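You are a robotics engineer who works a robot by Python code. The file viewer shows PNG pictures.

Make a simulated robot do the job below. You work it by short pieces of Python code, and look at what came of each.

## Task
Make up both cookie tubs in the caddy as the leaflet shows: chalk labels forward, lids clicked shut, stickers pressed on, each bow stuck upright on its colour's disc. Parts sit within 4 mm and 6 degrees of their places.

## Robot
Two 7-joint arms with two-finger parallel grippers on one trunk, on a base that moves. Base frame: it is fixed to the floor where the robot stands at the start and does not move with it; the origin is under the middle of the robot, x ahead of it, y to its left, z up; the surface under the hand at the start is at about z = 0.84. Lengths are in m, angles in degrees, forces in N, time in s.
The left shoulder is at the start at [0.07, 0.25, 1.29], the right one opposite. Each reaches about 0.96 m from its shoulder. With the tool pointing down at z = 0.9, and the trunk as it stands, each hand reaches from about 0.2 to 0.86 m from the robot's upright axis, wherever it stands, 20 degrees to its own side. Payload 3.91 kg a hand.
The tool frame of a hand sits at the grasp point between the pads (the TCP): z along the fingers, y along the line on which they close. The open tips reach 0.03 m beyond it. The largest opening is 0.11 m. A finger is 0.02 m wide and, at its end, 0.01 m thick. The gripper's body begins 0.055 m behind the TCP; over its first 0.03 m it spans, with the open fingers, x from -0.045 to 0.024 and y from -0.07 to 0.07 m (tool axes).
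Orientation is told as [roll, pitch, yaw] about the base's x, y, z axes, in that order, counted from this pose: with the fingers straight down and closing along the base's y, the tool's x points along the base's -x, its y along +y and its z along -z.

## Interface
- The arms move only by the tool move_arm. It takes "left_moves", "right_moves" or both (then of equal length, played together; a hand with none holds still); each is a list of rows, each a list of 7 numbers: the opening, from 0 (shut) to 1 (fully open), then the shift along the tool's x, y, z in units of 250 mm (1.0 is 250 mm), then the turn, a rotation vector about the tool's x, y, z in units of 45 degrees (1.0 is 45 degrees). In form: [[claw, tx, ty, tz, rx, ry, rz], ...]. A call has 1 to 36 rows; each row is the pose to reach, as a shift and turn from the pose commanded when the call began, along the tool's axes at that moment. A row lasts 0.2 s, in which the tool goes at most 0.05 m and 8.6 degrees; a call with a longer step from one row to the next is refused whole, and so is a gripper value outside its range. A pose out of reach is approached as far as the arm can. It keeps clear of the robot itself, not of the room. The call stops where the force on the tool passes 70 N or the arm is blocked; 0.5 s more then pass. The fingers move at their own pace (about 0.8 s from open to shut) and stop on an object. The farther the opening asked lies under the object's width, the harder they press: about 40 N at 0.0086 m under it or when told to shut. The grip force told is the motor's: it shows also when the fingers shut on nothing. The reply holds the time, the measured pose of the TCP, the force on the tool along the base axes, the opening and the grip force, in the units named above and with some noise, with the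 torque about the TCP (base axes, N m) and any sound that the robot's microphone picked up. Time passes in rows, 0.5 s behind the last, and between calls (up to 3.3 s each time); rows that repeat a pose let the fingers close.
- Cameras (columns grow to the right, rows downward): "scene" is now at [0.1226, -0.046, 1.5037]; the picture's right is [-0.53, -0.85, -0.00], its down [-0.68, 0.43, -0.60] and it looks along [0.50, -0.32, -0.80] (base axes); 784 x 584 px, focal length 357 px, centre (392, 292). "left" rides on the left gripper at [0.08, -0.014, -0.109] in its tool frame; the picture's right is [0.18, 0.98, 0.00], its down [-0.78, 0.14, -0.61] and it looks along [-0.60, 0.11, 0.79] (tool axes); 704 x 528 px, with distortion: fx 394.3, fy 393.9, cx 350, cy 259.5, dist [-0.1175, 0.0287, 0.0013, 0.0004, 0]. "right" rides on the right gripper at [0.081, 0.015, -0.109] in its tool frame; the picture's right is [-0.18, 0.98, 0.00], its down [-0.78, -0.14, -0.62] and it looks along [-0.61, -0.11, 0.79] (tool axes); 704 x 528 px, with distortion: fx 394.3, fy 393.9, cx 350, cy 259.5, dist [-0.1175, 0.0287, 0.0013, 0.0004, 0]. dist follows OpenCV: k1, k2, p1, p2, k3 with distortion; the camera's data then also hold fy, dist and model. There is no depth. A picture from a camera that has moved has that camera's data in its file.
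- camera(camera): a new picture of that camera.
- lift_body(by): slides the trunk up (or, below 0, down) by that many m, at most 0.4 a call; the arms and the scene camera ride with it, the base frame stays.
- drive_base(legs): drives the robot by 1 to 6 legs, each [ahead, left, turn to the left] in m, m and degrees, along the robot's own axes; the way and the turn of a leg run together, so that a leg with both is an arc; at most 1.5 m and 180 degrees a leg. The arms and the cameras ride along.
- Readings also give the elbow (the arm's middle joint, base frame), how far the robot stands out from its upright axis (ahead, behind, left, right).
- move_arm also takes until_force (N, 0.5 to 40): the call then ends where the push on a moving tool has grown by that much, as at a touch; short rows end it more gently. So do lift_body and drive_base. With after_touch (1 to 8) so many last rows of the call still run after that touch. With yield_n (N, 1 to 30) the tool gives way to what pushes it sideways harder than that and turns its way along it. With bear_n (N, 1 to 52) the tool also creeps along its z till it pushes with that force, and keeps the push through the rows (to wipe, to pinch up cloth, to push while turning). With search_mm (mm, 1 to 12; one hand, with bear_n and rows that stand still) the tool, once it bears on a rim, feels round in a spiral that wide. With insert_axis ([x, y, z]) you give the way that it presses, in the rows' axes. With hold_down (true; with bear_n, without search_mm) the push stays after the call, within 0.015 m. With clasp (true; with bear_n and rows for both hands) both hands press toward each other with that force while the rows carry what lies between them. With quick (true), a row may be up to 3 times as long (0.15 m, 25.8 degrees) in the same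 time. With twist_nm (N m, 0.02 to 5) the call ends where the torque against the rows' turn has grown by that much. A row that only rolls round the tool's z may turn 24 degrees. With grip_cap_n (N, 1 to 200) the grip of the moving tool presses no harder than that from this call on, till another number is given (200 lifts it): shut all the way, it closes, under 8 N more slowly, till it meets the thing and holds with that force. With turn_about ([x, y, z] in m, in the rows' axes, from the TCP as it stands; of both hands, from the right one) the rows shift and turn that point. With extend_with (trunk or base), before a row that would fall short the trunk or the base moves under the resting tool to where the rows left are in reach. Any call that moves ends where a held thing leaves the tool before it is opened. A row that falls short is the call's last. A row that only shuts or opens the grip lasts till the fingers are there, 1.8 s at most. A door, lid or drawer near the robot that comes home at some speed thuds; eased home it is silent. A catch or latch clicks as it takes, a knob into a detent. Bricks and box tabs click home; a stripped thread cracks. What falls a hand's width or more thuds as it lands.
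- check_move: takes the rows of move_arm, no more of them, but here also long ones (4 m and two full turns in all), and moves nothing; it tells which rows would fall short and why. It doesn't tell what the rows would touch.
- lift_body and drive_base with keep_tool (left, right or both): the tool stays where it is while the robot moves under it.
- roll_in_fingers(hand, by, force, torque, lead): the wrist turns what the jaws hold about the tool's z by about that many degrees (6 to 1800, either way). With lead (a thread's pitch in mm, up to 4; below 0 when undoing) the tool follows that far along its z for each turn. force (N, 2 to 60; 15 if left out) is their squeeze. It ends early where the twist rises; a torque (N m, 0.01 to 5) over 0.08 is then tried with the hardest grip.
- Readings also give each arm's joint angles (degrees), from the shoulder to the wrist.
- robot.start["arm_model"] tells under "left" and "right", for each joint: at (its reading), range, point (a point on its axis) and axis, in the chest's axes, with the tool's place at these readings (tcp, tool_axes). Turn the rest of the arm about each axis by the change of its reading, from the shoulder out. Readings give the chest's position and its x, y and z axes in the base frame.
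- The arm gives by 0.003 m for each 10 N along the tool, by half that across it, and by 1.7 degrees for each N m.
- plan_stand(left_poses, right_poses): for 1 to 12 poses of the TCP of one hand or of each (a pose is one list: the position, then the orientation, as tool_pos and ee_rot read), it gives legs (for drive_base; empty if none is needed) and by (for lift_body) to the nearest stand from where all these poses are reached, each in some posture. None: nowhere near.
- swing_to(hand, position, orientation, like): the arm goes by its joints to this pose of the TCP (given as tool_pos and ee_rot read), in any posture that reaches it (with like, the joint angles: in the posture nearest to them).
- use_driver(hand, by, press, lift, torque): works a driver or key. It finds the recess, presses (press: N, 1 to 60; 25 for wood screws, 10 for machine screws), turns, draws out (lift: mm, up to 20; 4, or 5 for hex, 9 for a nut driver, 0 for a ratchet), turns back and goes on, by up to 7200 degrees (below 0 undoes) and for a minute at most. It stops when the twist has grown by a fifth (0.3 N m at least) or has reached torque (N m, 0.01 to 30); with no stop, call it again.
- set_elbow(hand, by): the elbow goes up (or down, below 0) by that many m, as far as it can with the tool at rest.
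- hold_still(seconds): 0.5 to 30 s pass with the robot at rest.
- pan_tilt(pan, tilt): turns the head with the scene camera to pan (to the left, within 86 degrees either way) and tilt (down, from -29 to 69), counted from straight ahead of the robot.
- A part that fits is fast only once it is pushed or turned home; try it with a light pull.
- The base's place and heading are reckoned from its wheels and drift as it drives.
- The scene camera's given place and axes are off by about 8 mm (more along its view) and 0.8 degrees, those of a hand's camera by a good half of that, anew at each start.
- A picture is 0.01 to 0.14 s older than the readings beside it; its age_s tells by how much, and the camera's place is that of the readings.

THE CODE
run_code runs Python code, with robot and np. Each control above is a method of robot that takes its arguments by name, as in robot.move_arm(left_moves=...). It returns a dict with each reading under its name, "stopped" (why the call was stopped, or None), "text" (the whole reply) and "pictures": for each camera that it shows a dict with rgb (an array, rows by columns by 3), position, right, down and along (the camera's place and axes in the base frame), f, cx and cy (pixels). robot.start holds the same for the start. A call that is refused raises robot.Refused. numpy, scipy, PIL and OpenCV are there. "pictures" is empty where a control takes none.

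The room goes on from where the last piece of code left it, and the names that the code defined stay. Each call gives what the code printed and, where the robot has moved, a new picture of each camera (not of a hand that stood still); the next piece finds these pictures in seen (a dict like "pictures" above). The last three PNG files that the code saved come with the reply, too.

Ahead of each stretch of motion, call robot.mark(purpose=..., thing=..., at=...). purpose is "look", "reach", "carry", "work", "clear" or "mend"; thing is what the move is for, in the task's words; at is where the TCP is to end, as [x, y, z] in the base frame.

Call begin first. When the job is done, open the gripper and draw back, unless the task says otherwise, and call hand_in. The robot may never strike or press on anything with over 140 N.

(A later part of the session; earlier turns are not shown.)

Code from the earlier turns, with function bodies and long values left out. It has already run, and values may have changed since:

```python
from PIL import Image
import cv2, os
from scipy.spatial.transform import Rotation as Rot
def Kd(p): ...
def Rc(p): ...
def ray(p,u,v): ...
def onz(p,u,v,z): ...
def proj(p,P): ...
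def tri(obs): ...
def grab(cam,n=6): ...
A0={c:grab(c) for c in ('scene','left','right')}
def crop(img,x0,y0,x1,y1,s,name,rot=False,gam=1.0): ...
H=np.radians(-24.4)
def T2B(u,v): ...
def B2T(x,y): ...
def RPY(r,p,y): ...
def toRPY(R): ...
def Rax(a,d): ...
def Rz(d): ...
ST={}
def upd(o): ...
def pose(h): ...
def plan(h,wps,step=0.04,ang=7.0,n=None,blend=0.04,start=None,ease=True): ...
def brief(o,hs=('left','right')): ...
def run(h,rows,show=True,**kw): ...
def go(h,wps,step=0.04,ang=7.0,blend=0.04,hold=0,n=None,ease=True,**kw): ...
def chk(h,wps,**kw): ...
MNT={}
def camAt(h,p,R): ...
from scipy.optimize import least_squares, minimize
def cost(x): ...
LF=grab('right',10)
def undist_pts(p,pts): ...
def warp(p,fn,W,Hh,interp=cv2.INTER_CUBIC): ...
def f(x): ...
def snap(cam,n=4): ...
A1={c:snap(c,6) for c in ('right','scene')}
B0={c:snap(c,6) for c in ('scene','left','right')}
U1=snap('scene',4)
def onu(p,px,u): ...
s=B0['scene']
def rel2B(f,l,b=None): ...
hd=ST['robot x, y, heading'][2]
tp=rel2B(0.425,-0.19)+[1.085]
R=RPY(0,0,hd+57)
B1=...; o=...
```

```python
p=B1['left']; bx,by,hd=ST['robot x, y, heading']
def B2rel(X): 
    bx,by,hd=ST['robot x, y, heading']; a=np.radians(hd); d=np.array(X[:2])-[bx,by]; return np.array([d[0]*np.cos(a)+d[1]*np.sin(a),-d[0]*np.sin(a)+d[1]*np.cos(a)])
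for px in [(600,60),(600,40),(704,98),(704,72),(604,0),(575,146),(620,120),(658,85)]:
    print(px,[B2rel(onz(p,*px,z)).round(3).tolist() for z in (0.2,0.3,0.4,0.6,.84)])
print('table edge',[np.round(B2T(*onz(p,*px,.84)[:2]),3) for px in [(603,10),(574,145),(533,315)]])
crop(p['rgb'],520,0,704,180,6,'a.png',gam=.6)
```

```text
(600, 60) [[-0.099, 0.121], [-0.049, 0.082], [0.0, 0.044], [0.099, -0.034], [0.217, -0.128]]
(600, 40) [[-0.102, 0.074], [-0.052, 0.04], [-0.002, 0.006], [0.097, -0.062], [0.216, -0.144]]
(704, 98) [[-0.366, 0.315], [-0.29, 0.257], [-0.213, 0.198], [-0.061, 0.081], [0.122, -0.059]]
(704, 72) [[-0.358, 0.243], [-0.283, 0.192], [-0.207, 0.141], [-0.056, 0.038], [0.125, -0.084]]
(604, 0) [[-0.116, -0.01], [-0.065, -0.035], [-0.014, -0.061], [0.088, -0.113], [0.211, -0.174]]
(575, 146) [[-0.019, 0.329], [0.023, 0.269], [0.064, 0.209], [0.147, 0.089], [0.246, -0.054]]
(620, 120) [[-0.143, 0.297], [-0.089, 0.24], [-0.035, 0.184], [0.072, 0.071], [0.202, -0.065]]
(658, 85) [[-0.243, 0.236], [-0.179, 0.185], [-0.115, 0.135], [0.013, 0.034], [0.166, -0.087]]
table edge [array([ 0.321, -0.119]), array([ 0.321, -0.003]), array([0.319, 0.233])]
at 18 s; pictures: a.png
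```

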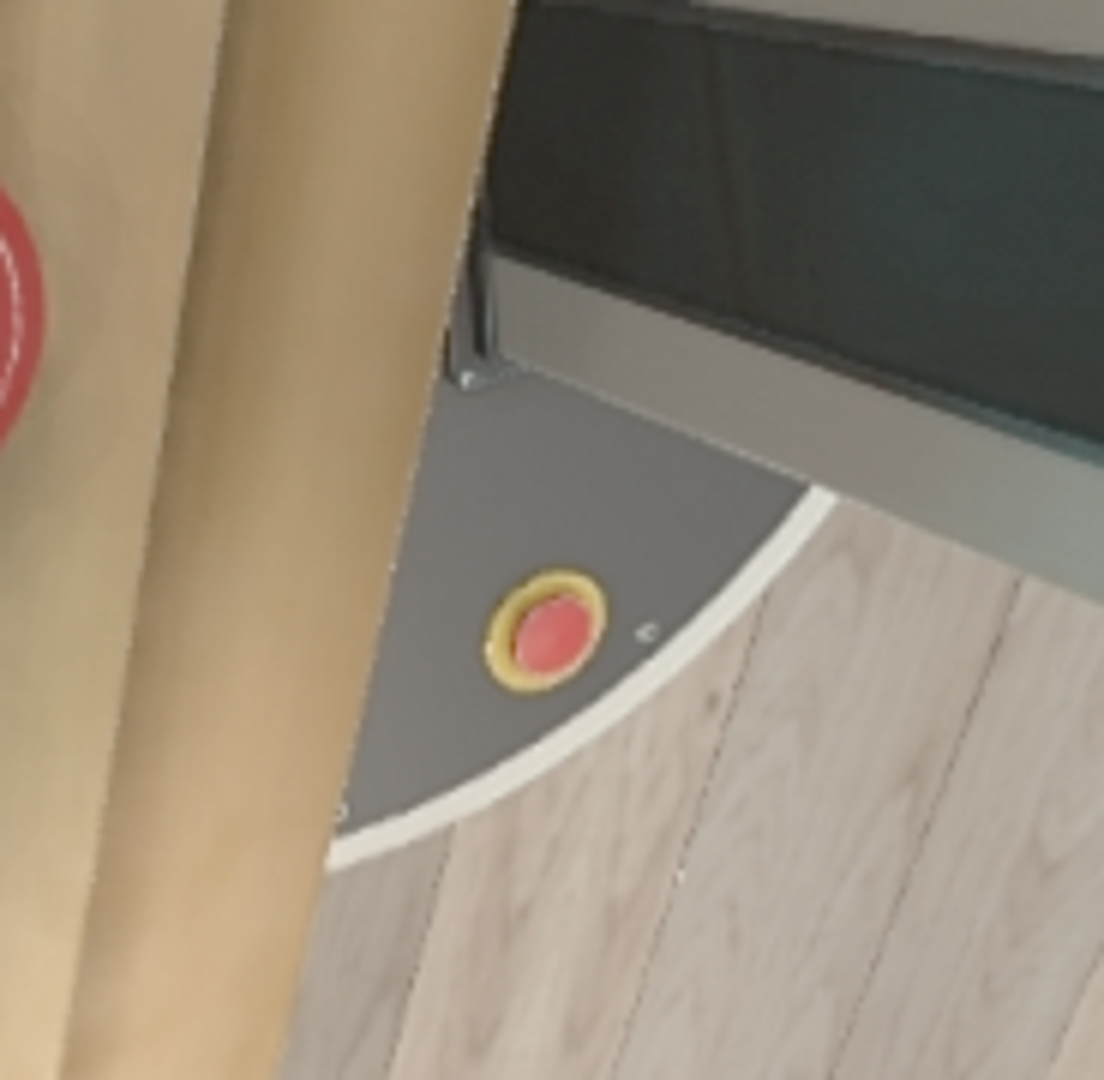

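```python
robot.mark(purpose='reach',thing='white sleeve',at=rel2B(0.425,-0.19,(0.135,-0.146,-19))+[1.085])
o=upd(robot.drive_base(legs=[[0.1013,-0.0763,-11.7]])); brief(o); print(ST['robot x, y, heading'],ST['chest position'])
STAND=2
C0={c:snap(c,6) for c in ('scene','left','right')}
```

```text
t 20.1 stopped: None
left [0.4725, -0.4637, 1.0863] [0.0, -0.1, 37.4] F [-1.7, -0.6, 0.0] T [0.0, 0.01, -0.03] open 0.0352 grip 0.0 q [87.4, -6.8, -89.4, 93.4, -92.7, 91.0, -23.0] elb [0.6367, -0.1279, 1.2736]
right [0.2916, -0.6342, 1.1899] [-0.1, 6.0, -19.5] F [-0.8, 0.2, -0.7] T [-0.02, -0.01, 0.03] open 0.0302 grip 0.1 q [-49.7, 86.1, 70.0, 138.2, 108.0, -109.4, 47.9] elb [-0.0184, -0.7814, 1.2788]
  > stops so far: 1
[0.1392, -0.1444, -19.1] [0.1399, -0.1505, 1.2895]
at 20 s; pictures: scene, right, left
```

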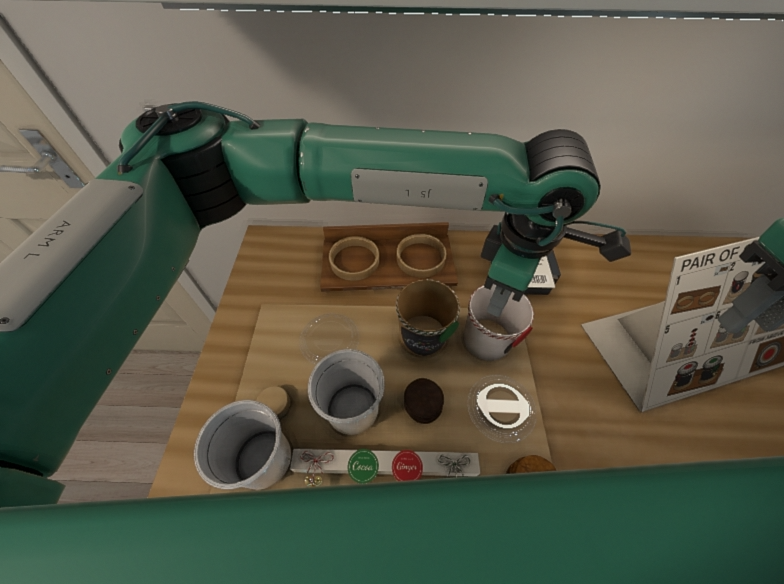

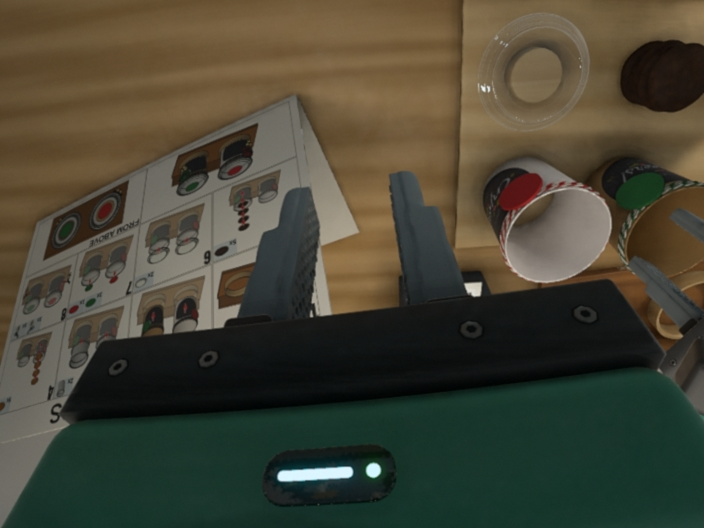

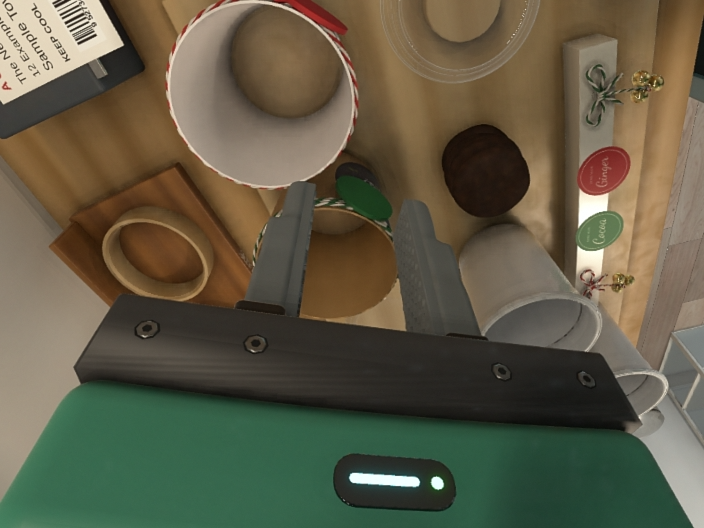

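```python
V={'A0s':A0['scene'],'A0l':A0['left'],'A0r':A0['right'],'LF':LF,'A1r':A1['right'],'B0s':B0['scene'],'B0l':B0['left'],'B0r':B0['right'],'B1l':B1['left'],'C0s':C0['scene'],'C0l':C0['left'],'C0r':C0['right']}
OBS={
'A0s':dict(stR=(422.2,356.3),stG=(385.8,361.5),barRB=(476.8,337.8),barRF=(480.7,350.8),barLB=(324.5,358.4),barLF=(326.3,372.4),matBL=(266,260),matFL=(257,415.5),cadFL=(317.5,239.5),puckR=(489.5,303.3),rD=(496.5,244.5),gD=(437.3,248.5),leafBL=(597,294),leafF=(541,240),tFL=(197.5,450),tBL=(237,199)),
'A0l':dict(matBL=(321,223),cadFL=(226.5,200.5),puckL=(369.1,53.3)),
'A0r':dict(matBR=(316,204.2),matBL=(652.5,275.5),puckR=(426,48),rD=(373,158.3),leafF=(220,161),cadFR=(392,261)),
'LF':dict(rD=(659,187),cadFR=(580,252)),
'A1r':dict(stR=(500,103.4),stG=(557.7,121.6),barRB=(389.6,96.8),barRF=(396.8,67.1),barLB=(631.7,168.3),barLF=(644.7,145),gD=(381.4,281.3),leafBL=(111,103),leafF=(158.5,242)),
'B0s':dict(stR=(480,411),stG=(440,402),matBL=(355,257),matFL=(301.5,408),puckR=(576,379),tFL=(242,416),tBL=(351,187),cadFL=(412,249),leafBL=(718,413),leafF=(665,323),rD=(607,317),gD=(535,302)),
'B0l':dict(matBL=(429,206),cadFL=(332,194),cadFR=(89,110),puckL=(488,22),tBL=(398,329)),
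'B0r':dict(stR=(583,61),stG=(643,73),barRB=(469,65),barRF=(476,35),rD=(362,237),gD=(477,259),leafBL=(178,107),leafF=(232,246),matBR=(322,276)),
'B1l':dict(stR=(495,56),stG=(487.5,142.5),cadFL=(155,266)),
'C0s':dict(stR=(407,467),stG=(363,467),matBL=(260,304),puckL=(273,399),cadFL=(320,289),cadFR=(458,287),leafBL=(643,411),leafF=(582,326),tBL=(248,226),rD=(520,338),gD=(449,332)),
'C0r':dict(puckR=(536,74),rD=(521,191),gD=(640,190),matBR=(455,248),leafBL=(296,95),leafF=(358,233)),
'C0l':dict(stR=(604,170),stG=(599,231),cadFR=(180,163),gD=(363,198))}
CAL={c:np.zeros(6) for c in('scene','left','right')}   # shift (m) and turn (rad) in camera axes
SOFF={0:np.zeros(3),1:np.zeros(3),2:np.zeros(3)}; SPOS={0:(0,0),1:(.054,-.049),2:(.139,-.144)}
def fix(p,cal=None,soff=None,extra=None):
    cal=(cal or CAL)[p['cam']]; so=(soff or SOFF)[p['stand']]
    if extra is not None: cal=cal+extra
    M=Rc(p); pos=p['position']+M@cal[:3]; M=M@Rot.from_rotvec(cal[3:]).as_matrix()
    c,s_=np.cos(so[2]),np.sin(so[2]); Z=np.array([[c,-s_,0],[s_,c,0],[0,0,1]]); o=np.r_[SPOS[p['stand']],0]
    pos=Z@(pos-o)+o+[so[0],so[1],0]; M=Z@M
    q=dict(p); q['position']=pos; q['right'],q['down'],q['along']=M.T; return q
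names=sorted({n for o in OBS.values() for n in o})
X0=np.array([tri([(V[v],*o[n]) for v,o in OBS.items() if n in o])[0] for n in names])
def unpack(x):
    cal={c:x[6*i:6*i+6] for i,c in enumerate(('scene','left','right'))}
    so={0:x[18:21],1:x[21:24],2:np.zeros(3)}
    return cal,so,dict(zip(names,x[24:].reshape(-1,3)))
def res(x):
    cal,so,X=unpack(x); r=[]
    for v,o in OBS.items():
        q=fix(V[v],cal,so); r.append((proj(q,[X[n] for n in o])-np.array(list(o.values()))).ravel())
    r.append(cal['scene']/np.r_[[.006,.006,.008],[.01]*3])
    for c in('left','right'): r.append(cal[c]/np.r_[[.003]*3,[.006]*3])
    r+= [so[0]/[.01,.01,.015],so[1]/[.01,.01,.015]]
    return np.concatenate(r)
sol=least_squares(res,np.r_[np.zeros(24),X0.ravel()],loss='soft_l1',x_scale='jac')
cal,so,X=unpack(sol.x)
for c in cal: print(c,cal[c][:3]*1000,np.degrees(cal[c][3:]))
print(so)
for n in names: print(n,X[n],{v:(proj(fix(V[v],cal,so),X[n])[0]-o[n]).round(1).tolist() for v,o in OBS.items() if n in o})
CAL.update(cal);SOFF.update(so);PT=X
```

```text
scene [-4.0893  1.8313  3.0999] [-0.6754  0.7419 -0.0942]
left [-1.906  -1.2157 -3.2796] [-0.4049  0.0243 -0.4022]
right [0.1309 3.0921 0.3   ] [-0.0837  0.0198 -0.2866]
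{0: array([-0.0021,  0.0032, -0.0058]), 1: array([-0.0007,  0.0029, -0.0036]), 2: array([0., 0., 0.])}
barLB [ 0.4377 -0.0991  0.872 ] {'A0s': [0.2, 0.3], 'A1r': [0.0, 0.2]}
barLF [ 0.41   -0.089   0.8735] {'A0s': [0.1, 0.2], 'A1r': [0.0, 0.1]}
barRB [ 0.3158 -0.3745  0.8712] {'A0s': [-0.1, 0.1], 'A1r': [-0.5, -0.5], 'B0r': [0.4, 0.5]}
barRF [ 0.2888 -0.3627  0.8706] {'A0s': [0.4, 0.5], 'A1r': [0.1, 0.6], 'B0r': [0.0, -0.2]}
cadFL [ 0.7474 -0.2315  0.8524] {'A0s': [0.2, 0.2], 'A0l': [0.4, 2.0], 'B0s': [0.4, 0.3], 'B0l': [-0.5, -0.5], 'B1l': [0.2, 0.2], 'C0s': [0.2, -0.1]}
cadFR [ 0.6473 -0.5252  0.8468] {'A0r': [0.0, -2.3], 'LF': [0.6, -0.2], 'B0l': [0.5, -0.7], 'C0s': [-0.2, -3.7], 'C0l': [-4.6, 0.2]}
gD [ 0.5064 -0.412   0.9352] {'A0s': [0.3, 0.3], 'A1r': [0.3, 0.6], 'B0s': [0.2, -1.5], 'B0r': [0.0, -0.6], 'C0s': [-0.6, -0.4], 'C0r': [0.0, 0.1], 'C0l': [0.2, -0.6]}
leafBL [ 0.2638 -0.6974  0.8425] {'A0s': [-0.0, -0.3], 'A1r': [-0.1, 0.5], 'B0s': [0.9, 0.5], 'B0r': [0.7, 0.7], 'C0s': [-1.4, 0.2], 'C0r': [-0.8, -1.1]}
leafF [ 0.4561 -0.7221  0.8376] {'A0s': [0.0, -0.6], 'A0r': [-0.3, -0.8], 'A1r': [-0.5, 0.1], 'B0s': [-0.7, -0.0], 'B0r': [-0.4, 0.2], 'C0s': [-0.9, -2.2], 'C0r': [0.3, -0.7]}
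matBL [ 0.7673 -0.0991  0.8372] {'A0s': [-0.3, 0.0], 'A0l': [3.3, 0.2], 'A0r': [0.1, -0.1], 'B0s': [2.4, -2.2], 'B0l': [-0.5, 0.0], 'C0s': [0.5, 0.8]}
matBR [ 0.5418 -0.6163  0.8374] {'A0r': [-0.5, -0.4], 'B0r': [0.6, 0.6], 'C0r': [-0.0, -0.1]}
matFL [0.4105 0.0488 0.8573] {'A0s': [0.5, 0.0], 'B0s': [-0.5, -0.2]}
puckL [ 0.5338 -0.0845  0.8723] {'A0l': [0.1, 0.7], 'B0l': [-0.5, -1.0], 'C0s': [-0.9, -0.1]}
puckR [ 0.3668 -0.4575  0.8638] {'A0s': [0.3, 0.3], 'A0r': [0.1, -0.1], 'B0s': [0.0, 0.3], 'C0r': [0.1, 0.5]}
rD [ 0.4472 -0.5277  0.9343] {'A0s': [0.1, 0.6], 'A0r': [0.3, -0.6], 'LF': [-0.1, 0.5], 'B0s': [-0.4, 0.5], 'B0r': [0.9, 2.5], 'C0s': [1.4, -1.1], 'C0r': [-0.8, -0.6]}
stG [ 0.3699 -0.1943  0.8723] {'A0s': [0.0, -0.1], 'A1r': [-0.1, 0.4], 'B0s': [-0.3, 0.2], 'B0r': [0.1, -0.0], 'B1l': [-0.1, -0.1], 'C0s': [-0.5, -0.6], 'C0l': [0.5, -0.6]}
stR [ 0.3413 -0.259   0.8727] {'A0s': [0.1, -0.1], 'A1r': [-0.5, 0.4], 'B0s': [0.1, 0.4], 'B0r': [-0.3, -0.2], 'B1l': [0.1, 0.1], 'C0s': [-0.1, 0.3], 'C0l': [-0.1, 0.6]}
tBL [ 0.9961 -0.1138  0.8579] {'A0s': [0.7, -0.1], 'B0s': [0.1, 0.2], 'B0l': [-0.4, 0.8], 'C0s': [-1.7, 1.6]}
tFL [0.436  0.1709 0.7989] {'A0s': [-0.1, -0.0], 'B0s': [0.1, 0.0]}
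at 20 s; pictures: none, as the robot has not moved
```

```python
from PIL import ImageDraw
def patches(items,name,r=20,z=8,cols=4,gam=.7):
    # items: (img,u,v,label,[marks]) ; grid ticks every 5 px
    n=len(items); rows=(n+cols-1)//cols; S_=2*r*z
    out=Image.new('RGB',(cols*(S_+4),rows*(S_+4)))
    for i,it in enumerate(items):
        img,u,v,lab=it[:4]; u0,v0=int(round(u))-r,int(round(v))-r
        M=np.array([[1/z,0,u0],[0,1/z,v0]],float)
        a=cv2.warpAffine(img,M,(S_,S_),flags=cv2.INTER_CUBIC|cv2.WARP_INVERSE_MAP)
        im=Image.fromarray((255*(a/255.)**gam).astype(np.uint8)); d=ImageDraw.Draw(im)
        for k in range(0,2*r+1):
            if (u0+k)%10==0: d.line([k*z,0,k*z,8],fill='yellow'); d.text((k*z+2,8),str(u0+k),fill='yellow')
            if (v0+k)%10==0: d.line([0,k*z,8,k*z],fill='yellow'); d.text((10,k*z-5),str(v0+k),fill='yellow')
        for m in (it[4] if len(it)>4 else []):
            x,y=(m[0]-u0)*z,(m[1]-v0)*z; d.ellipse([x-2,y-2,x+2,y+2],fill='red')
        d.text((30,S_-14),lab,fill='cyan'); out.paste(im,((i%cols)*(S_+4),(i//cols)*(S_+4)))
    out.save(name)
def toolcam(h):
    c=dict(A0[h]); c['position']=MNT[h][0]; c['right'],c['down'],c['along']=MNT[h][1].T; c['stand']=2; return c
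# average the nominal mounts over all views
for h in('left','right'):
    vs=[p for p in V.values() if p['cam']==h and 'tp' in p]
    T_=np.array([p['tR'].T@(p['position']-p['tp']) for p in vs]); print(h,T_)
    Rs=Rot.from_matrix([p['tR'].T@Rc(p) for p in vs]); print((Rs.mean().inv()*Rs).as_rotvec(degrees=True))
    MNT[h]=(T_.mean(0),Rs.mean().as_matrix()); print(MNT[h])
it=[]
for h,p,w in [('left',A0['left'],.11),('left',C0['left'],.0352),('right',A0['right'],.11),('right',A1['right'],.0302)]:
    c=fix(toolcam(h))
    for sg in(-1,1):
        m=proj(c,[[.01,sg*w/2,.03],[-.01,sg*w/2,.03],[.01,sg*(w/2+.01),.03],[.01,sg*w/2,.02]])
        it.append((p['rgb'],m[0][0],m[0][1]+8,f'{h} {w} {sg}',m))
patches(it,'a.png',r=26,z=7)
```

```text
left [[ 0.0815 -0.014  -0.1091]
 [ 0.0818 -0.0148 -0.107 ]
 [ 0.0819 -0.0127 -0.1081]]
[[ 0.0105  0.061   0.0563]
 [-0.0261  0.0057 -0.0387]
 [ 0.0156 -0.0667 -0.0175]]
(array([ 0.0817, -0.0138, -0.1081]), array([[ 0.1777, -0.7764, -0.6047],
       [ 0.9841,  0.1394,  0.1102],
       [-0.0013, -0.6146,  0.7888]]))
right [[ 0.0813  0.0143 -0.1085]
 [ 0.0812  0.0145 -0.1101]
 [ 0.0791  0.0157 -0.1092]]
[[-0.0625  0.0265 -0.0053]
 [ 0.0936  0.0423 -0.0278]
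 [-0.0311 -0.0688  0.0332]]
(array([ 0.0805,  0.0148, -0.1093]), array([[-0.1771, -0.7757, -0.6057],
       [ 0.9842, -0.1394, -0.1092],
       [ 0.0003, -0.6155,  0.7882]]))
at 20 s; pictures: a.png
```

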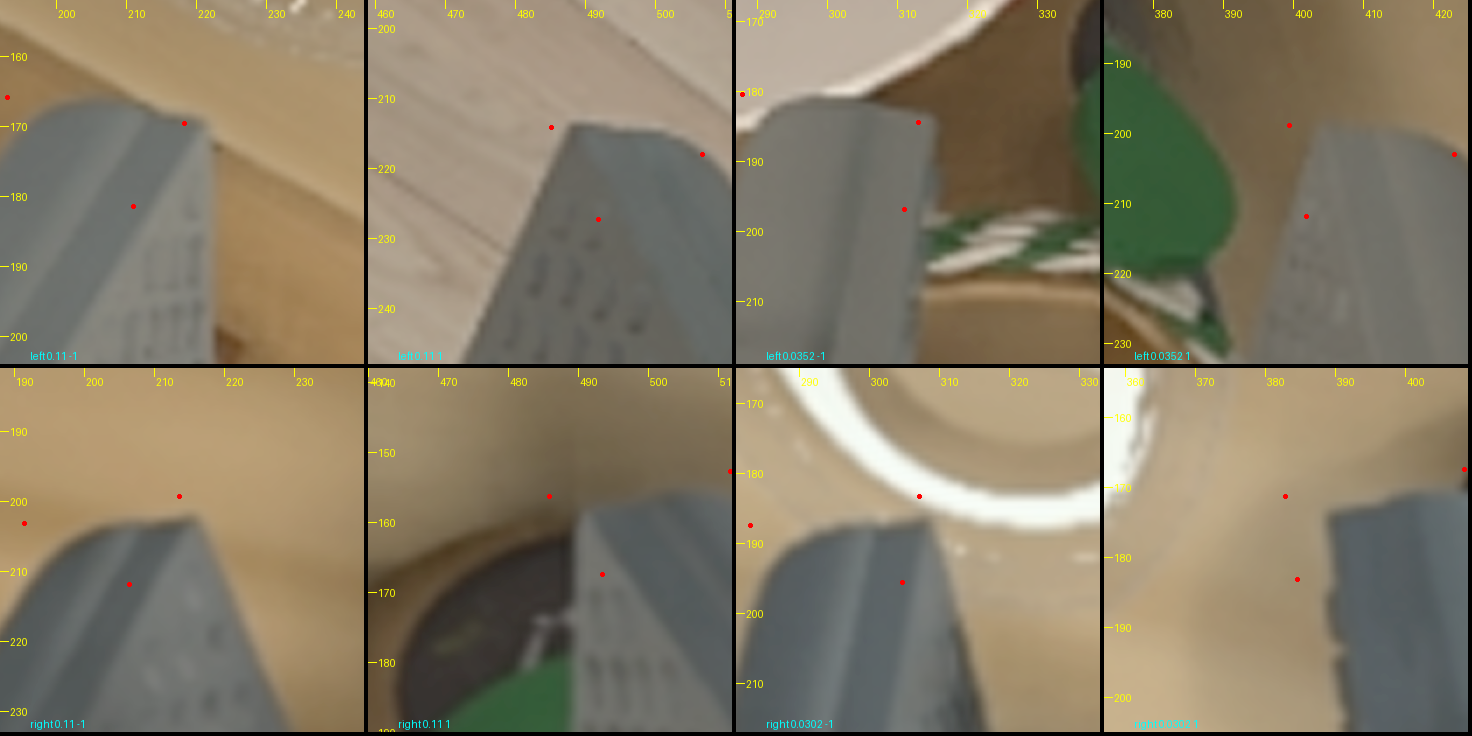

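```python
MNT['left']=(np.array([0.0805,-0.0141,-0.1088]),MNT['left'][1]); MNT['right']=(np.array([0.0807,0.0146,-0.109]),MNT['right'][1])
FING={'left':[(.11,-1,221.3,168.8),(.11,1,487.8,213.4),(.0352,-1,315.3,183.2),(.0352,1,403.7,198.6)],
      'right':[(.11,-1,215.8,202.0),(.11,1,489.8,158.3),(.0302,-1,308.8,186.4),(.0302,1,388.7,173.8)]}
qs=[robot.camera(camera='left')['pictures']['left'] for _ in range(3)]
print([q['position'] for q in qs],[q['along'] for q in qs])
for v,n in [('A0l','matBL'),('B0s','matBL'),('C0s','cadFR'),('C0l','cadFR'),('A0r','cadFR'),('B0r','rD'),('C0s','leafF')]: OBS[v].pop(n,None)
def fingres(cal,fp):
    r=[]
    for h in FING:
        c=fix(toolcam(h),cal,{2:np.zeros(3)})
        for w,sg,u,v in FING[h]: r.append((proj(c,[fp[0],sg*(w+fp[2])/2,fp[1]])[0]-[u,v])*1.5)
    r.append((fp-[.009,.03,.001])/[.002,.001,.001]); return np.concatenate(r)
def res2(x):
    return np.r_[res(x[:-3]),fingres(unpack(x[:-3])[0],x[-3:])]
sol=least_squares(res2,np.r_[sol.x[:24+3*len(names)],.009,.03,.001],loss='soft_l1',x_scale='jac')
cal,so,X=unpack(sol.x[:-3]); FP=sol.x[-3:]
for c in cal: print(c,cal[c][:3]*1000,np.degrees(cal[c][3:]))
print(so,FP,fingres(cal,FP))
CAL.update(cal);SOFF.update(so);PT=X
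for n in names: print(n,X[n])
def circ(c,r,a=None,n=None):
    a=np.radians(np.arange(0,360,5.) if a is None else np.array(a,float))
    if n is None: e1,e2=np.array([1.,0,0]),np.array([0,1.,0])
    else:
        n=np.array(n,float)/np.linalg.norm(n)
        if abs(n[2])>.9: e1=np.cross([0,1,0],n)
        else: e1=np.cross([0,0,1],n)
        e1/=np.linalg.norm(e1); e2=np.cross(n,e1)
    return np.array(c)+r*(np.outer(np.cos(a),e1)+np.outer(np.sin(a),e2))
def over(p,curves,box=None,z=2,name=None,gam=.8,rot=False,fixed=False,pix=None):
    q=p if fixed else fix(p); h_,w_=p['rgb'].shape[:2]
    x0,y0,x1,y1=[int(b) for b in (box or (0,0,w_,h_))]
    M=np.array([[1/z,0,x0],[0,1/z,y0]],float)
    a=cv2.warpAffine(p['rgb'],M,(int((x1-x0)*z),int((y1-y0)*z)),flags=cv2.INTER_CUBIC|cv2.WARP_INVERSE_MAP)
    im=Image.fromarray((255*(a/255.)**gam).astype(np.uint8)); d=ImageDraw.Draw(im)
    cols=['red','cyan','lime','magenta','yellow','blue']
    for i,c in enumerate(curves):
        c=np.atleast_2d(c); c=c[((c-q['position'])@q['along'])>0.01]
        if len(c)==0: continue
        for u,v in proj(q,c):
            x,y=(u-x0)*z,(v-y0)*z; d.ellipse([x-1.3,y-1.3,x+1.3,y+1.3],fill=cols[i%6])
    if pix is not None:
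        for u,v in pix:
            x,y=(u-x0)*z,(v-y0)*z; d.point([(x,y),(x+1,y),(x,y+1),(x-1,y),(x,y-1)],fill='white')
    st=10 if z>=4 else (20 if z>=2.5 else 50)
    for k in range((x0//st+1)*st,x1,st): d.line([(k-x0)*z,0,(k-x0)*z,6],fill='yellow'); d.text(((k-x0)*z+2,6),str(k),fill='yellow')
    for k in range((y0//st+1)*st,y1,st): d.line([0,(k-y0)*z,6,(k-y0)*z],fill='yellow'); d.text((8,(k-y0)*z-5),str(k),fill='yellow')
    if rot: im=im.rotate(180)
    if name: im.save(name)
    return im
def fitcirc(obs,x0):
    # obs: list of (view, [(u,v)...]); horizontal circle x,y,z,r
    def f(x):
        r=[]
        for p,pts in obs:
            q=fix(p); c=proj(q,circ(x[:3],x[3],np.arange(0,360,1.)))
            for pt in pts:
                i=np.argmin(((c-pt)**2).sum(1)); t=c[(i+1)%360]-c[i-1]; t/=np.linalg.norm(t); e=pt-c[i]; r.append(t[0]*e[1]-t[1]*e[0])
        return np.array(r)
    s_=least_squares(f,x0,x_scale=.001,diff_step=1e-4); return s_.x,np.abs(s_.fun).max()
G={}
G['slW']=fitcirc([(V['C0l'],[(170,90),(262,187),(352,110),(245,2)]),(V['A0r'],[(344.5,212),(398,257),(451,210),(400,166)]),(V['C0r'],[(505,240),(550,281),(609,228),(565,186)])],[.5,-.51,.95,.052])
G['slB']=fitcirc([(V['B1l'],[(10,30),(120,161),(193,80),(60,127)]),(V['B0l'],[(68,20),(150,116),(200,60)]),(V['A0s'],[(391.5,230),(417,211),(443.5,229),(418,247.5)])],[.56,-.4,.95,.052])
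G['ringL']=fitcirc([(V['B0l'],[(213,225),(262,267),(301,232),(250,193)]),(V['B1l'],[(0,210),(75,278),(109,248),(30,191)]),(V['C0s'],[(329,257),(354,236.5),(378.5,256),(354,276)])],[.8,-.33,.87,.055])
G['ringR']=fitcirc([(V['C0l'],[(102,250),(170,300),(208,268),(140,218)]),(V['B0l'],[(92,182),(125,151),(125,226)]),(V['C0s'],[(396.5,253),(421,234),(446.5,252),(422,273)])],[.75,-.48,.87,.055])
G['tub1']=fitcirc([(V['C0s'],[(307,388),(346,349),(385,386),(346,428)]),(V['A1r'],[(517.5,250),(629.5,232),(590,192.5),(560,288)]),(V['A0s'],[(332,293),(364,267.5),(395.5,292),(364,319)])],[.48,-.215,.96,.058])
G['tub2']=fitcirc([(V['C0s'],[(194,452),(240,400),(282,440),(236,490)]),(V['B0s'],[(308.5,355),(345,321),(380,352),(345,388)]),(V['A0s'],[(247.5,350),(290,315),(319,342),(278,377)])],[.46,-.04,.96,.058])
for k in G: print(k,G[k])
G={k:v[0] for k,v in G.items()}
cs=[circ(g[:3],g[3]) for g in G.values()]
over(V['C0l'],cs,(0,0,704,400),2.1,'a.png');over(V['C0s'],cs,(180,210,580,500),3.7,'b.png');over(V['B0l'],cs,(0,0,704,330),2.1,'c.png');
```

```text
[array([ 0.415 , -0.5237,  1.1943]), array([ 0.415 , -0.5237,  1.1943]), array([ 0.415 , -0.5237,  1.1943])] [array([ 0.4152,  0.4547, -0.7879]), array([ 0.4152,  0.4547, -0.7879]), array([ 0.4152,  0.4547, -0.7879])]
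scene [-1.7239 -1.4577  2.6189] [-0.8026  0.5711 -0.0092]
left [-3.0485 -1.3602 -4.5276] [-0.6345  0.0499 -0.435 ]
right [-1.0162  3.4652 -0.0206] [-0.1994  0.1332 -0.1534]
{0: array([-0.002 ,  0.0023, -0.0048]), 1: array([-0.001 ,  0.0021, -0.0022]), 2: array([0., 0., 0.])} [0.0084 0.0302 0.0015] [ 0.1479 -0.1048  0.3653  0.0174 -0.6344  0.3936 -0.0193 -0.3147  0.123   0.1229  0.3193  0.4241  0.2331 -0.2783 -1.1565 -0.2409 -0.3233  0.1811
  0.5477]
barLB [ 0.4388 -0.1001  0.8742]
barLF [ 0.4111 -0.0901  0.8756]
barRB [ 0.3169 -0.3753  0.873 ]
barRF [ 0.29   -0.3636  0.8723]
cadFL [ 0.7473 -0.2318  0.8556]
cadFR [ 0.6494 -0.5263  0.8492]
gD [ 0.5073 -0.4127  0.9368]
leafBL [ 0.2652 -0.6978  0.8428]
leafF [ 0.4589 -0.7238  0.8358]
matBL [ 0.7682 -0.0995  0.8401]
matBR [ 0.5438 -0.6169  0.8375]
matFL [0.4091 0.0471 0.8646]
puckL [ 0.5345 -0.0859  0.8745]
puckR [ 0.3681 -0.4581  0.8649]
rD [ 0.4487 -0.5281  0.9358]
stG [ 0.3709 -0.1953  0.8743]
stR [ 0.3424 -0.2599  0.8745]
tBL [ 0.9988 -0.1136  0.8582]
tFL [0.4338 0.1684 0.8078]
slW (array([ 0.5032, -0.5124,  0.9595,  0.0551]), np.float64(1.8380709573224148))
slB (array([ 0.5597, -0.3951,  0.96  ,  0.0549]), np.float64(3.8068868898556407))
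ringL (array([ 0.7938, -0.3258,  0.8796,  0.0577]), np.float64(2.611272456558973))
ringR (array([ 0.7456, -0.477 ,  0.8777,  0.0578]), np.float64(2.632498751096307))
tub1 (array([ 0.4706, -0.2112,  0.9684,  0.0585]), np.float64(3.2614776483246883))
tub2 (array([ 0.4505, -0.0458,  0.9695,  0.059 ]), np.float64(1.2449169894847094))
at 20 s; pictures: a.png, b.png, c.png
```

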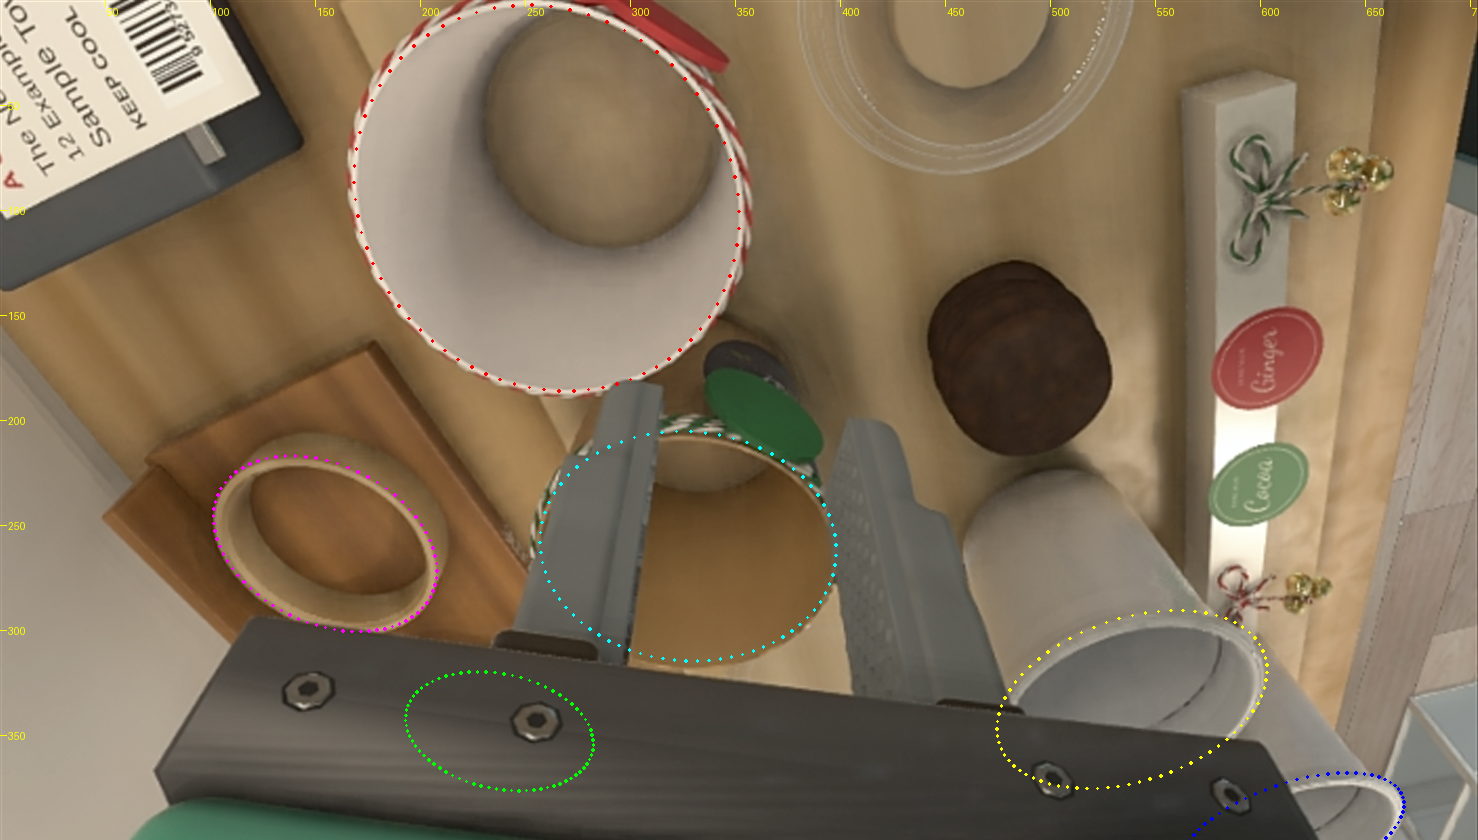

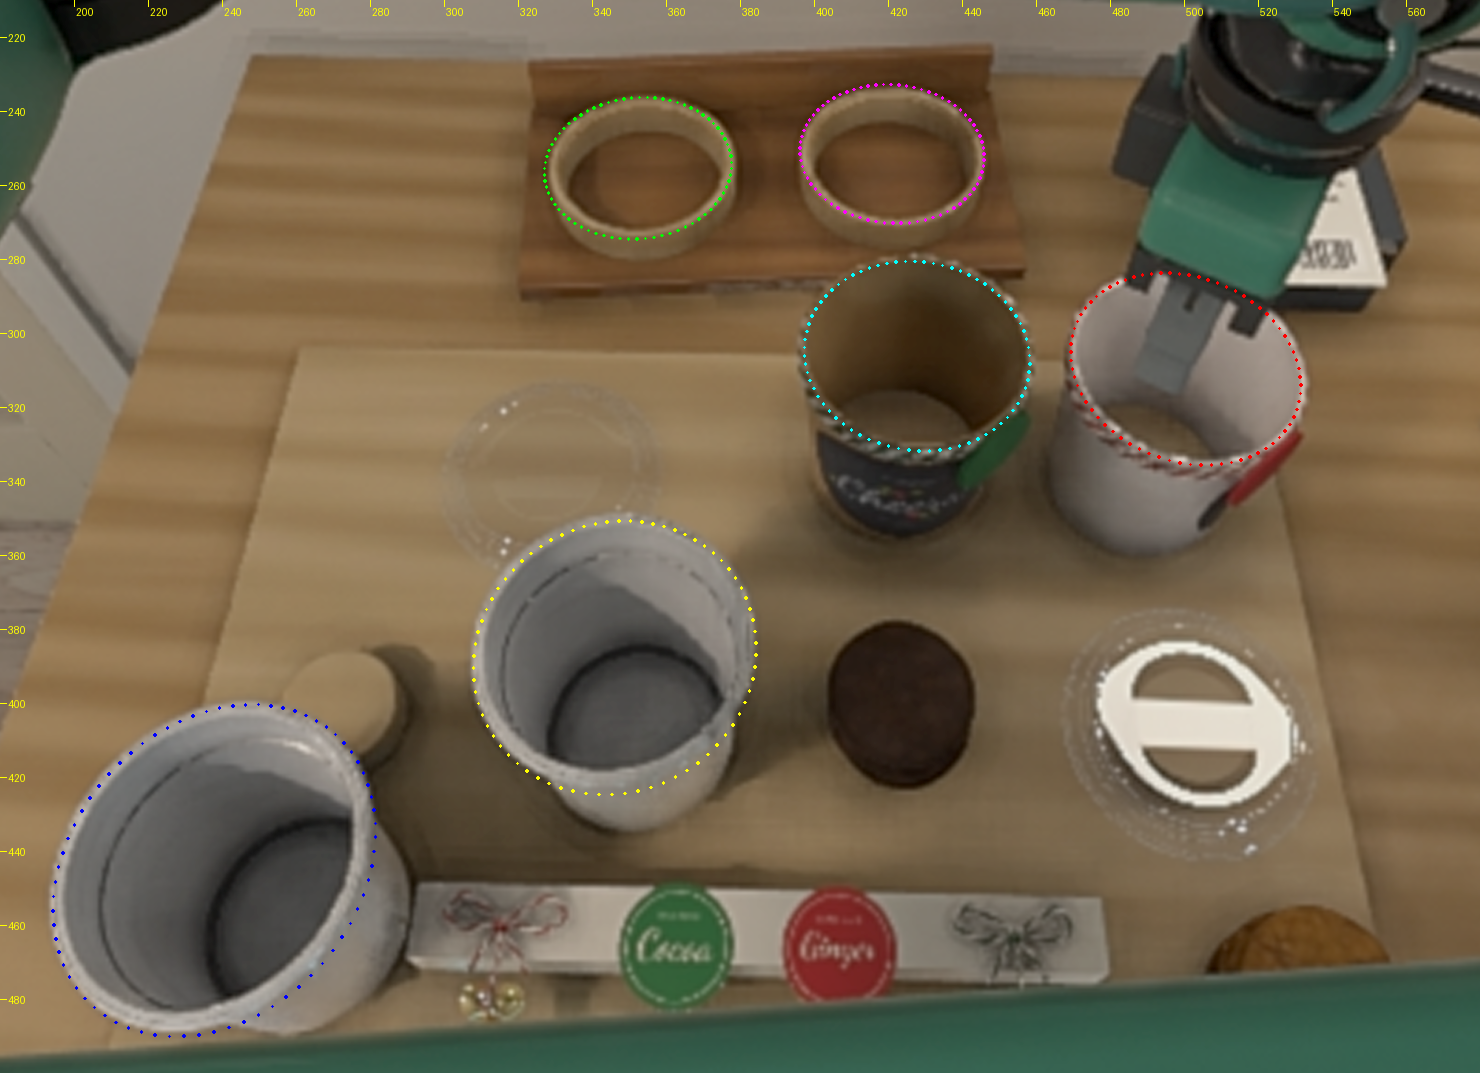

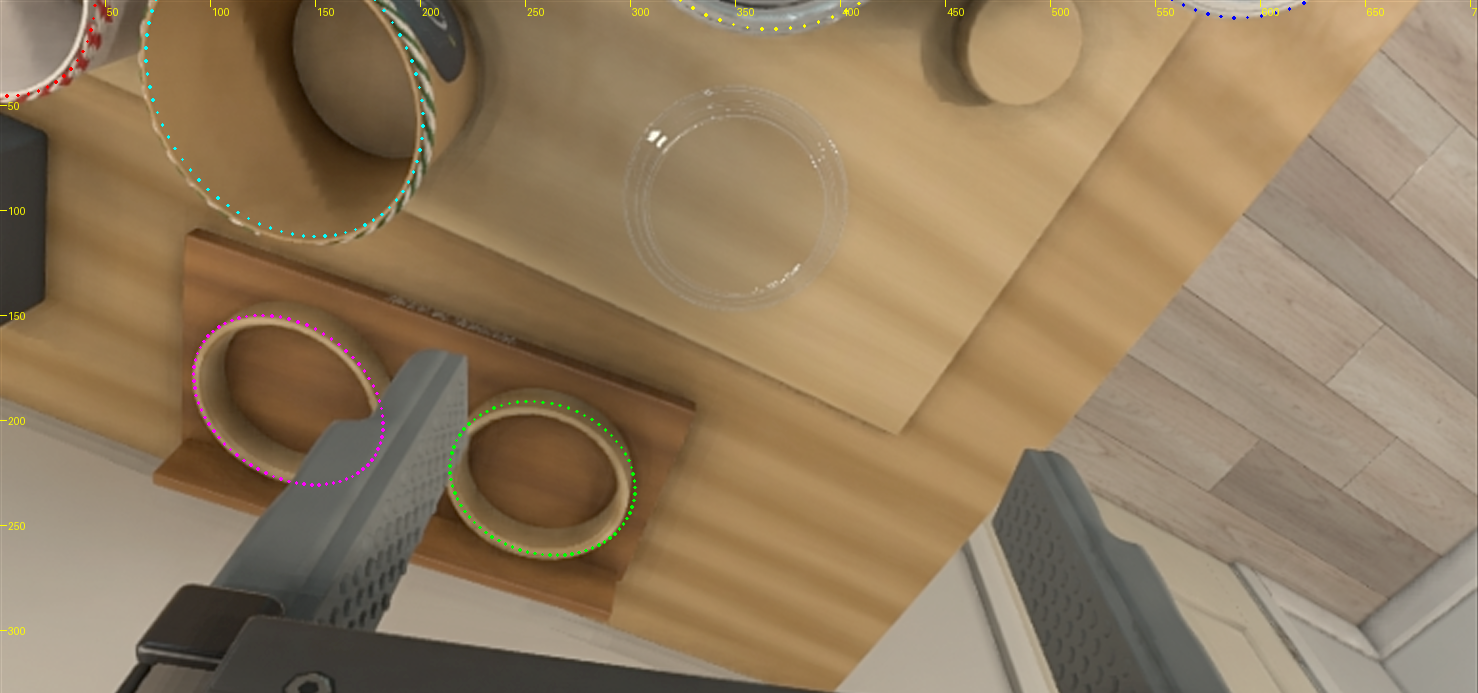

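```python
from scipy.ndimage import map_coordinates, gaussian_filter1d
def gripmask(p):
    h=p['cam']; m=np.zeros(p['rgb'].shape[:2],np.uint8)
    if h=='scene':
        a=p['rgb'].astype(int); g=((a[...,1]>a[...,0]+12)&(a[...,2]>a[...,0]+2)).astype(np.uint8)
        g=cv2.morphologyEx(g,cv2.MORPH_OPEN,np.ones((3,3),np.uint8)); n,lab,stt,_=cv2.connectedComponentsWithStats(g)
        for i in range(1,n):
            if stt[i,4]>1500: m[lab==i]=1
        for poly in p.get('mask',[]): cv2.fillPoly(m,[np.int32(poly)],1)
        return cv2.dilate(m,np.ones((7,7),np.uint8))
    body={'left':[(0,440),(40,345),(68,305),(80,275),(130,278),(122,293),(604,350),(625,375),(645,430),(704,500),(704,528),(0,528)],'right':[(0,505),(58,415),(80,345),(104,335),(610,278),(640,270),(668,358),(704,420),(704,528),(0,528)]}[h]
    cv2.fillPoly(m,[np.int32(body)],1)
    c=fix(toolcam(h)); w=p.get('open',.11)
    for sg in(-1,1):
        for z0,z1,t0 in [(.031,.005,.012),(.006,-.06,.019)]:
            pts=[[x,sg*(w/2+t),z] for x in(-.011,.011) for t in(0,t0) for z in(z0,z1)]
            cv2.fillConvexPoly(m,cv2.convexHull(np.int32(proj(c,pts))),1)
    for poly in p.get('mask',[]): cv2.fillPoly(m,[np.int32(poly)],1)
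    return cv2.dilate(m,np.ones((7,7),np.uint8))
def occluded(o,P,cones,skip=()):
    occ=np.zeros(len(P),bool)
    for k,(c,rt,rb,zb) in cones.items():
        if k in skip: continue
        for z in np.linspace(zb,c[2],14):
            t=(z-o[2])/(P[:,2]-o[2]); Q=o+(P-o)*t[:,None]; r=rb+(rt-rb)*(z-zb)/(c[2]-zb)+.004
            occ|=(t<1)&(t>0)&(np.hypot(Q[:,0]-c[0],Q[:,1]-c[1])<r)
    return occ
def detect(p,q,P,P2,mode,Rg,ok=None,thr=1.2):
    if '_m' not in p: p['_m']=gripmask(p); p['_f']=p['rgb'].astype(np.float32)
    front=((P-q['position'])@q['along'])>.03
    cc=(P-q['position'])@Rc(q); front&=np.hypot(cc[:,0],cc[:,1])<1.45*cc[:,2]
    uv=proj(q,P); t=proj(q,P2)-uv; t/=np.linalg.norm(t,axis=1)[:,None]+1e-12; n=np.stack([t[:,1],-t[:,0]],1)
    h_,w_=p['_m'].shape; ins=front&(uv[:,0]>3)&(uv[:,0]<w_-4)&(uv[:,1]>3)&(uv[:,1]<h_-4)
    if ok is not None: ins&=ok
    idx=np.where(ins)[0]; idx=idx[p['_m'][uv[idx,1].round().astype(int),uv[idx,0].round().astype(int)]==0]
    if len(idx)==0: return idx,np.zeros((0,2)),np.zeros((0,2))
    ss=np.arange(-Rg-4,Rg+4.01,.25)
    pts=uv[idx,None,None]+ss[None,:,None,None]*n[idx,None,None]+np.array([-1.5,-.75,0,.75,1.5])[None,None,:,None]*t[idx,None,None]
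    pr=np.stack([map_coordinates(p['_f'][...,c],[pts[...,1],pts[...,0]],order=1,mode='nearest').mean(2) for c in range(3)],-1)
    if mode=='edge': sc=np.linalg.norm(gaussian_filter1d(pr,3,axis=1,order=1),axis=2)*4
    elif mode in('up','down'): sc=gaussian_filter1d(pr.mean(2),3,axis=1,order=1)*4*1.7*(1 if mode=='up' else -1)
    else:
        sg=mode[1]*4; L=pr.mean(2); sc=mode[0]*(gaussian_filter1d(L,sg,axis=1)-gaussian_filter1d(L,sg*1.8,axis=1))*2
    w=np.abs(ss)<=Rg; pk=(sc>np.roll(sc,1,1))&(sc>=np.roll(sc,-1,1))&w
    s2=np.where(pk,sc*np.exp(-.5*(ss/(Rg*.9))**2),0); j=s2.argmax(1); ar=np.arange(len(idx))
    good=(s2[ar,j]>0)&(sc[ar,j]>thr); j=np.clip(j,1,len(ss)-2)
    a,b,c=sc[ar,j-1],sc[ar,j],sc[ar,j+1]; off=ss[j]+.25*.5*(a-c)/np.minimum(a-2*b+c,-1e-9)
    return idx[good],(uv[idx]+off[:,None]*n[idx])[good],n[idx][good]
A72=np.arange(0,360,6.)
def curve(kind,x,d=0.):
    if kind=='h': return circ(x[:3],x[3],A72+d)
    if kind=='v':
        az,el=x[4],x[5]; return circ(x[:3],x[3],A72+d,[np.cos(az)*np.cos(el),np.sin(az)*np.cos(el),np.sin(el)])
    if kind=='l':
        s_=np.linspace(.04,.96,30)[:,None]+d*.01; return x[:3]*(1-s_)+x[3:6]*s_
PR={}
def add(n,kind,x,mode,skip=(),inside=None): PR[n]=dict(kind=kind,x=np.array(x,float),x0=np.array(x,float),mode=mode,skip=skip,inside=inside)
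add('slW','h',G['slW']+[0,0,0,.0003],(1,.9),('slW',)); add('slB','h',G['slB']+[0,0,0,.001],(1,.9),('slB',))
add('ringL','h',G['ringL']-[0,0,0,.002],(1,1.3)); add('ringR','h',G['ringR']-[0,0,0,.002],(1,1.3))
add('stR','h',np.r_[PT['stR'],.0245],'edge'); add('stG','h',np.r_[PT['stG'],.0245],'edge')
add('puckL','h',np.r_[PT['puckL'],.025],'edge')
add('barB','l',np.r_[PT['barLB'],PT['barRB']],'edge'); 
add('matB','l',np.r_[PT['matBL'][:2],.84,PT['matBR'][:2],.84],'edge')
add('cadF','l',np.r_[PT['cadFL'][:2],.853,PT['cadFR'][:2],.853],'edge')
add('leafFoot','l',np.r_[PT['leafBL'][:2],.841,PT['leafF'][:2],.841],'edge')
add('tub1s','h',G['tub1']+[0,0,-.02,-.0075],(-1,.8),('tub1',),'tub1'); add('tub2s','h',G['tub2']+[0,0,-.02,-.008],(-1,.8),('tub2',),'tub2')
CON={k:(G[k][:3],G[k][3]+.002,.045,.84) for k in('slW','slB','tub1','tub2')}
CON['choc']=(np.array([.43,-.328,.895]),.035,.035,.84)
V['C0s']['mask']=[[(478,200),(640,200),(640,265),(550,265),(530,302),(505,322),(483,316)]]
V['C0r']['mask']=[[(625,255),(670,205),(704,205),(704,420),(660,400)]]
V['A0l']['open']=.11;V['A0r']['open']=.11;V['LF']['open']=.03
def collect(views,prims,Rg,ext):
    D=[]
    for v in views:
        p=V[v]; q=fix(p,extra=ext.get(v))
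        for n in prims:
            pr=PR[n]; P=curve(pr['kind'],pr['x']); ok=~occluded(q['position'],P,CON,pr['skip'])
            if pr['inside']:
                c,rt,_,_=CON[pr['inside']]; o=q['position']; Q=o+(P-o)*((c[2]-o[2])/(P[:,2]-o[2]))[:,None]; ok&=np.hypot(Q[:,0]-c[0],Q[:,1]-c[1])<rt-.011
            i,uv,nn=detect(p,q,P,curve(pr['kind'],pr['x'],.5),pr['mode'],Rg,ok)
            if len(i)>=5: D.append((v,n,i,uv,nn))
    return D
EXT={v:np.zeros(6) for v in V}
D=collect(list(V),list(PR),3,EXT)
def showD(v,D,box,z,name):
    return over(fix(V[v],extra=EXT[v]),[curve(PR[n]['kind'],PR[n]['x']) for vv,n,*_ in D if vv==v],box,z,name,fixed=True,pix=np.concatenate([d[3] for d in D if d[0]==v]))
showD('C0s',D,(180,210,580,500),3.7,'a.png');showD('B1l',D,(0,0,704,330),2.1,'b.png');showD('B0r',D,(150,0,704,330),2.6,'c.png');
```

```text
at 20 s; pictures: a.png, b.png, c.png
```

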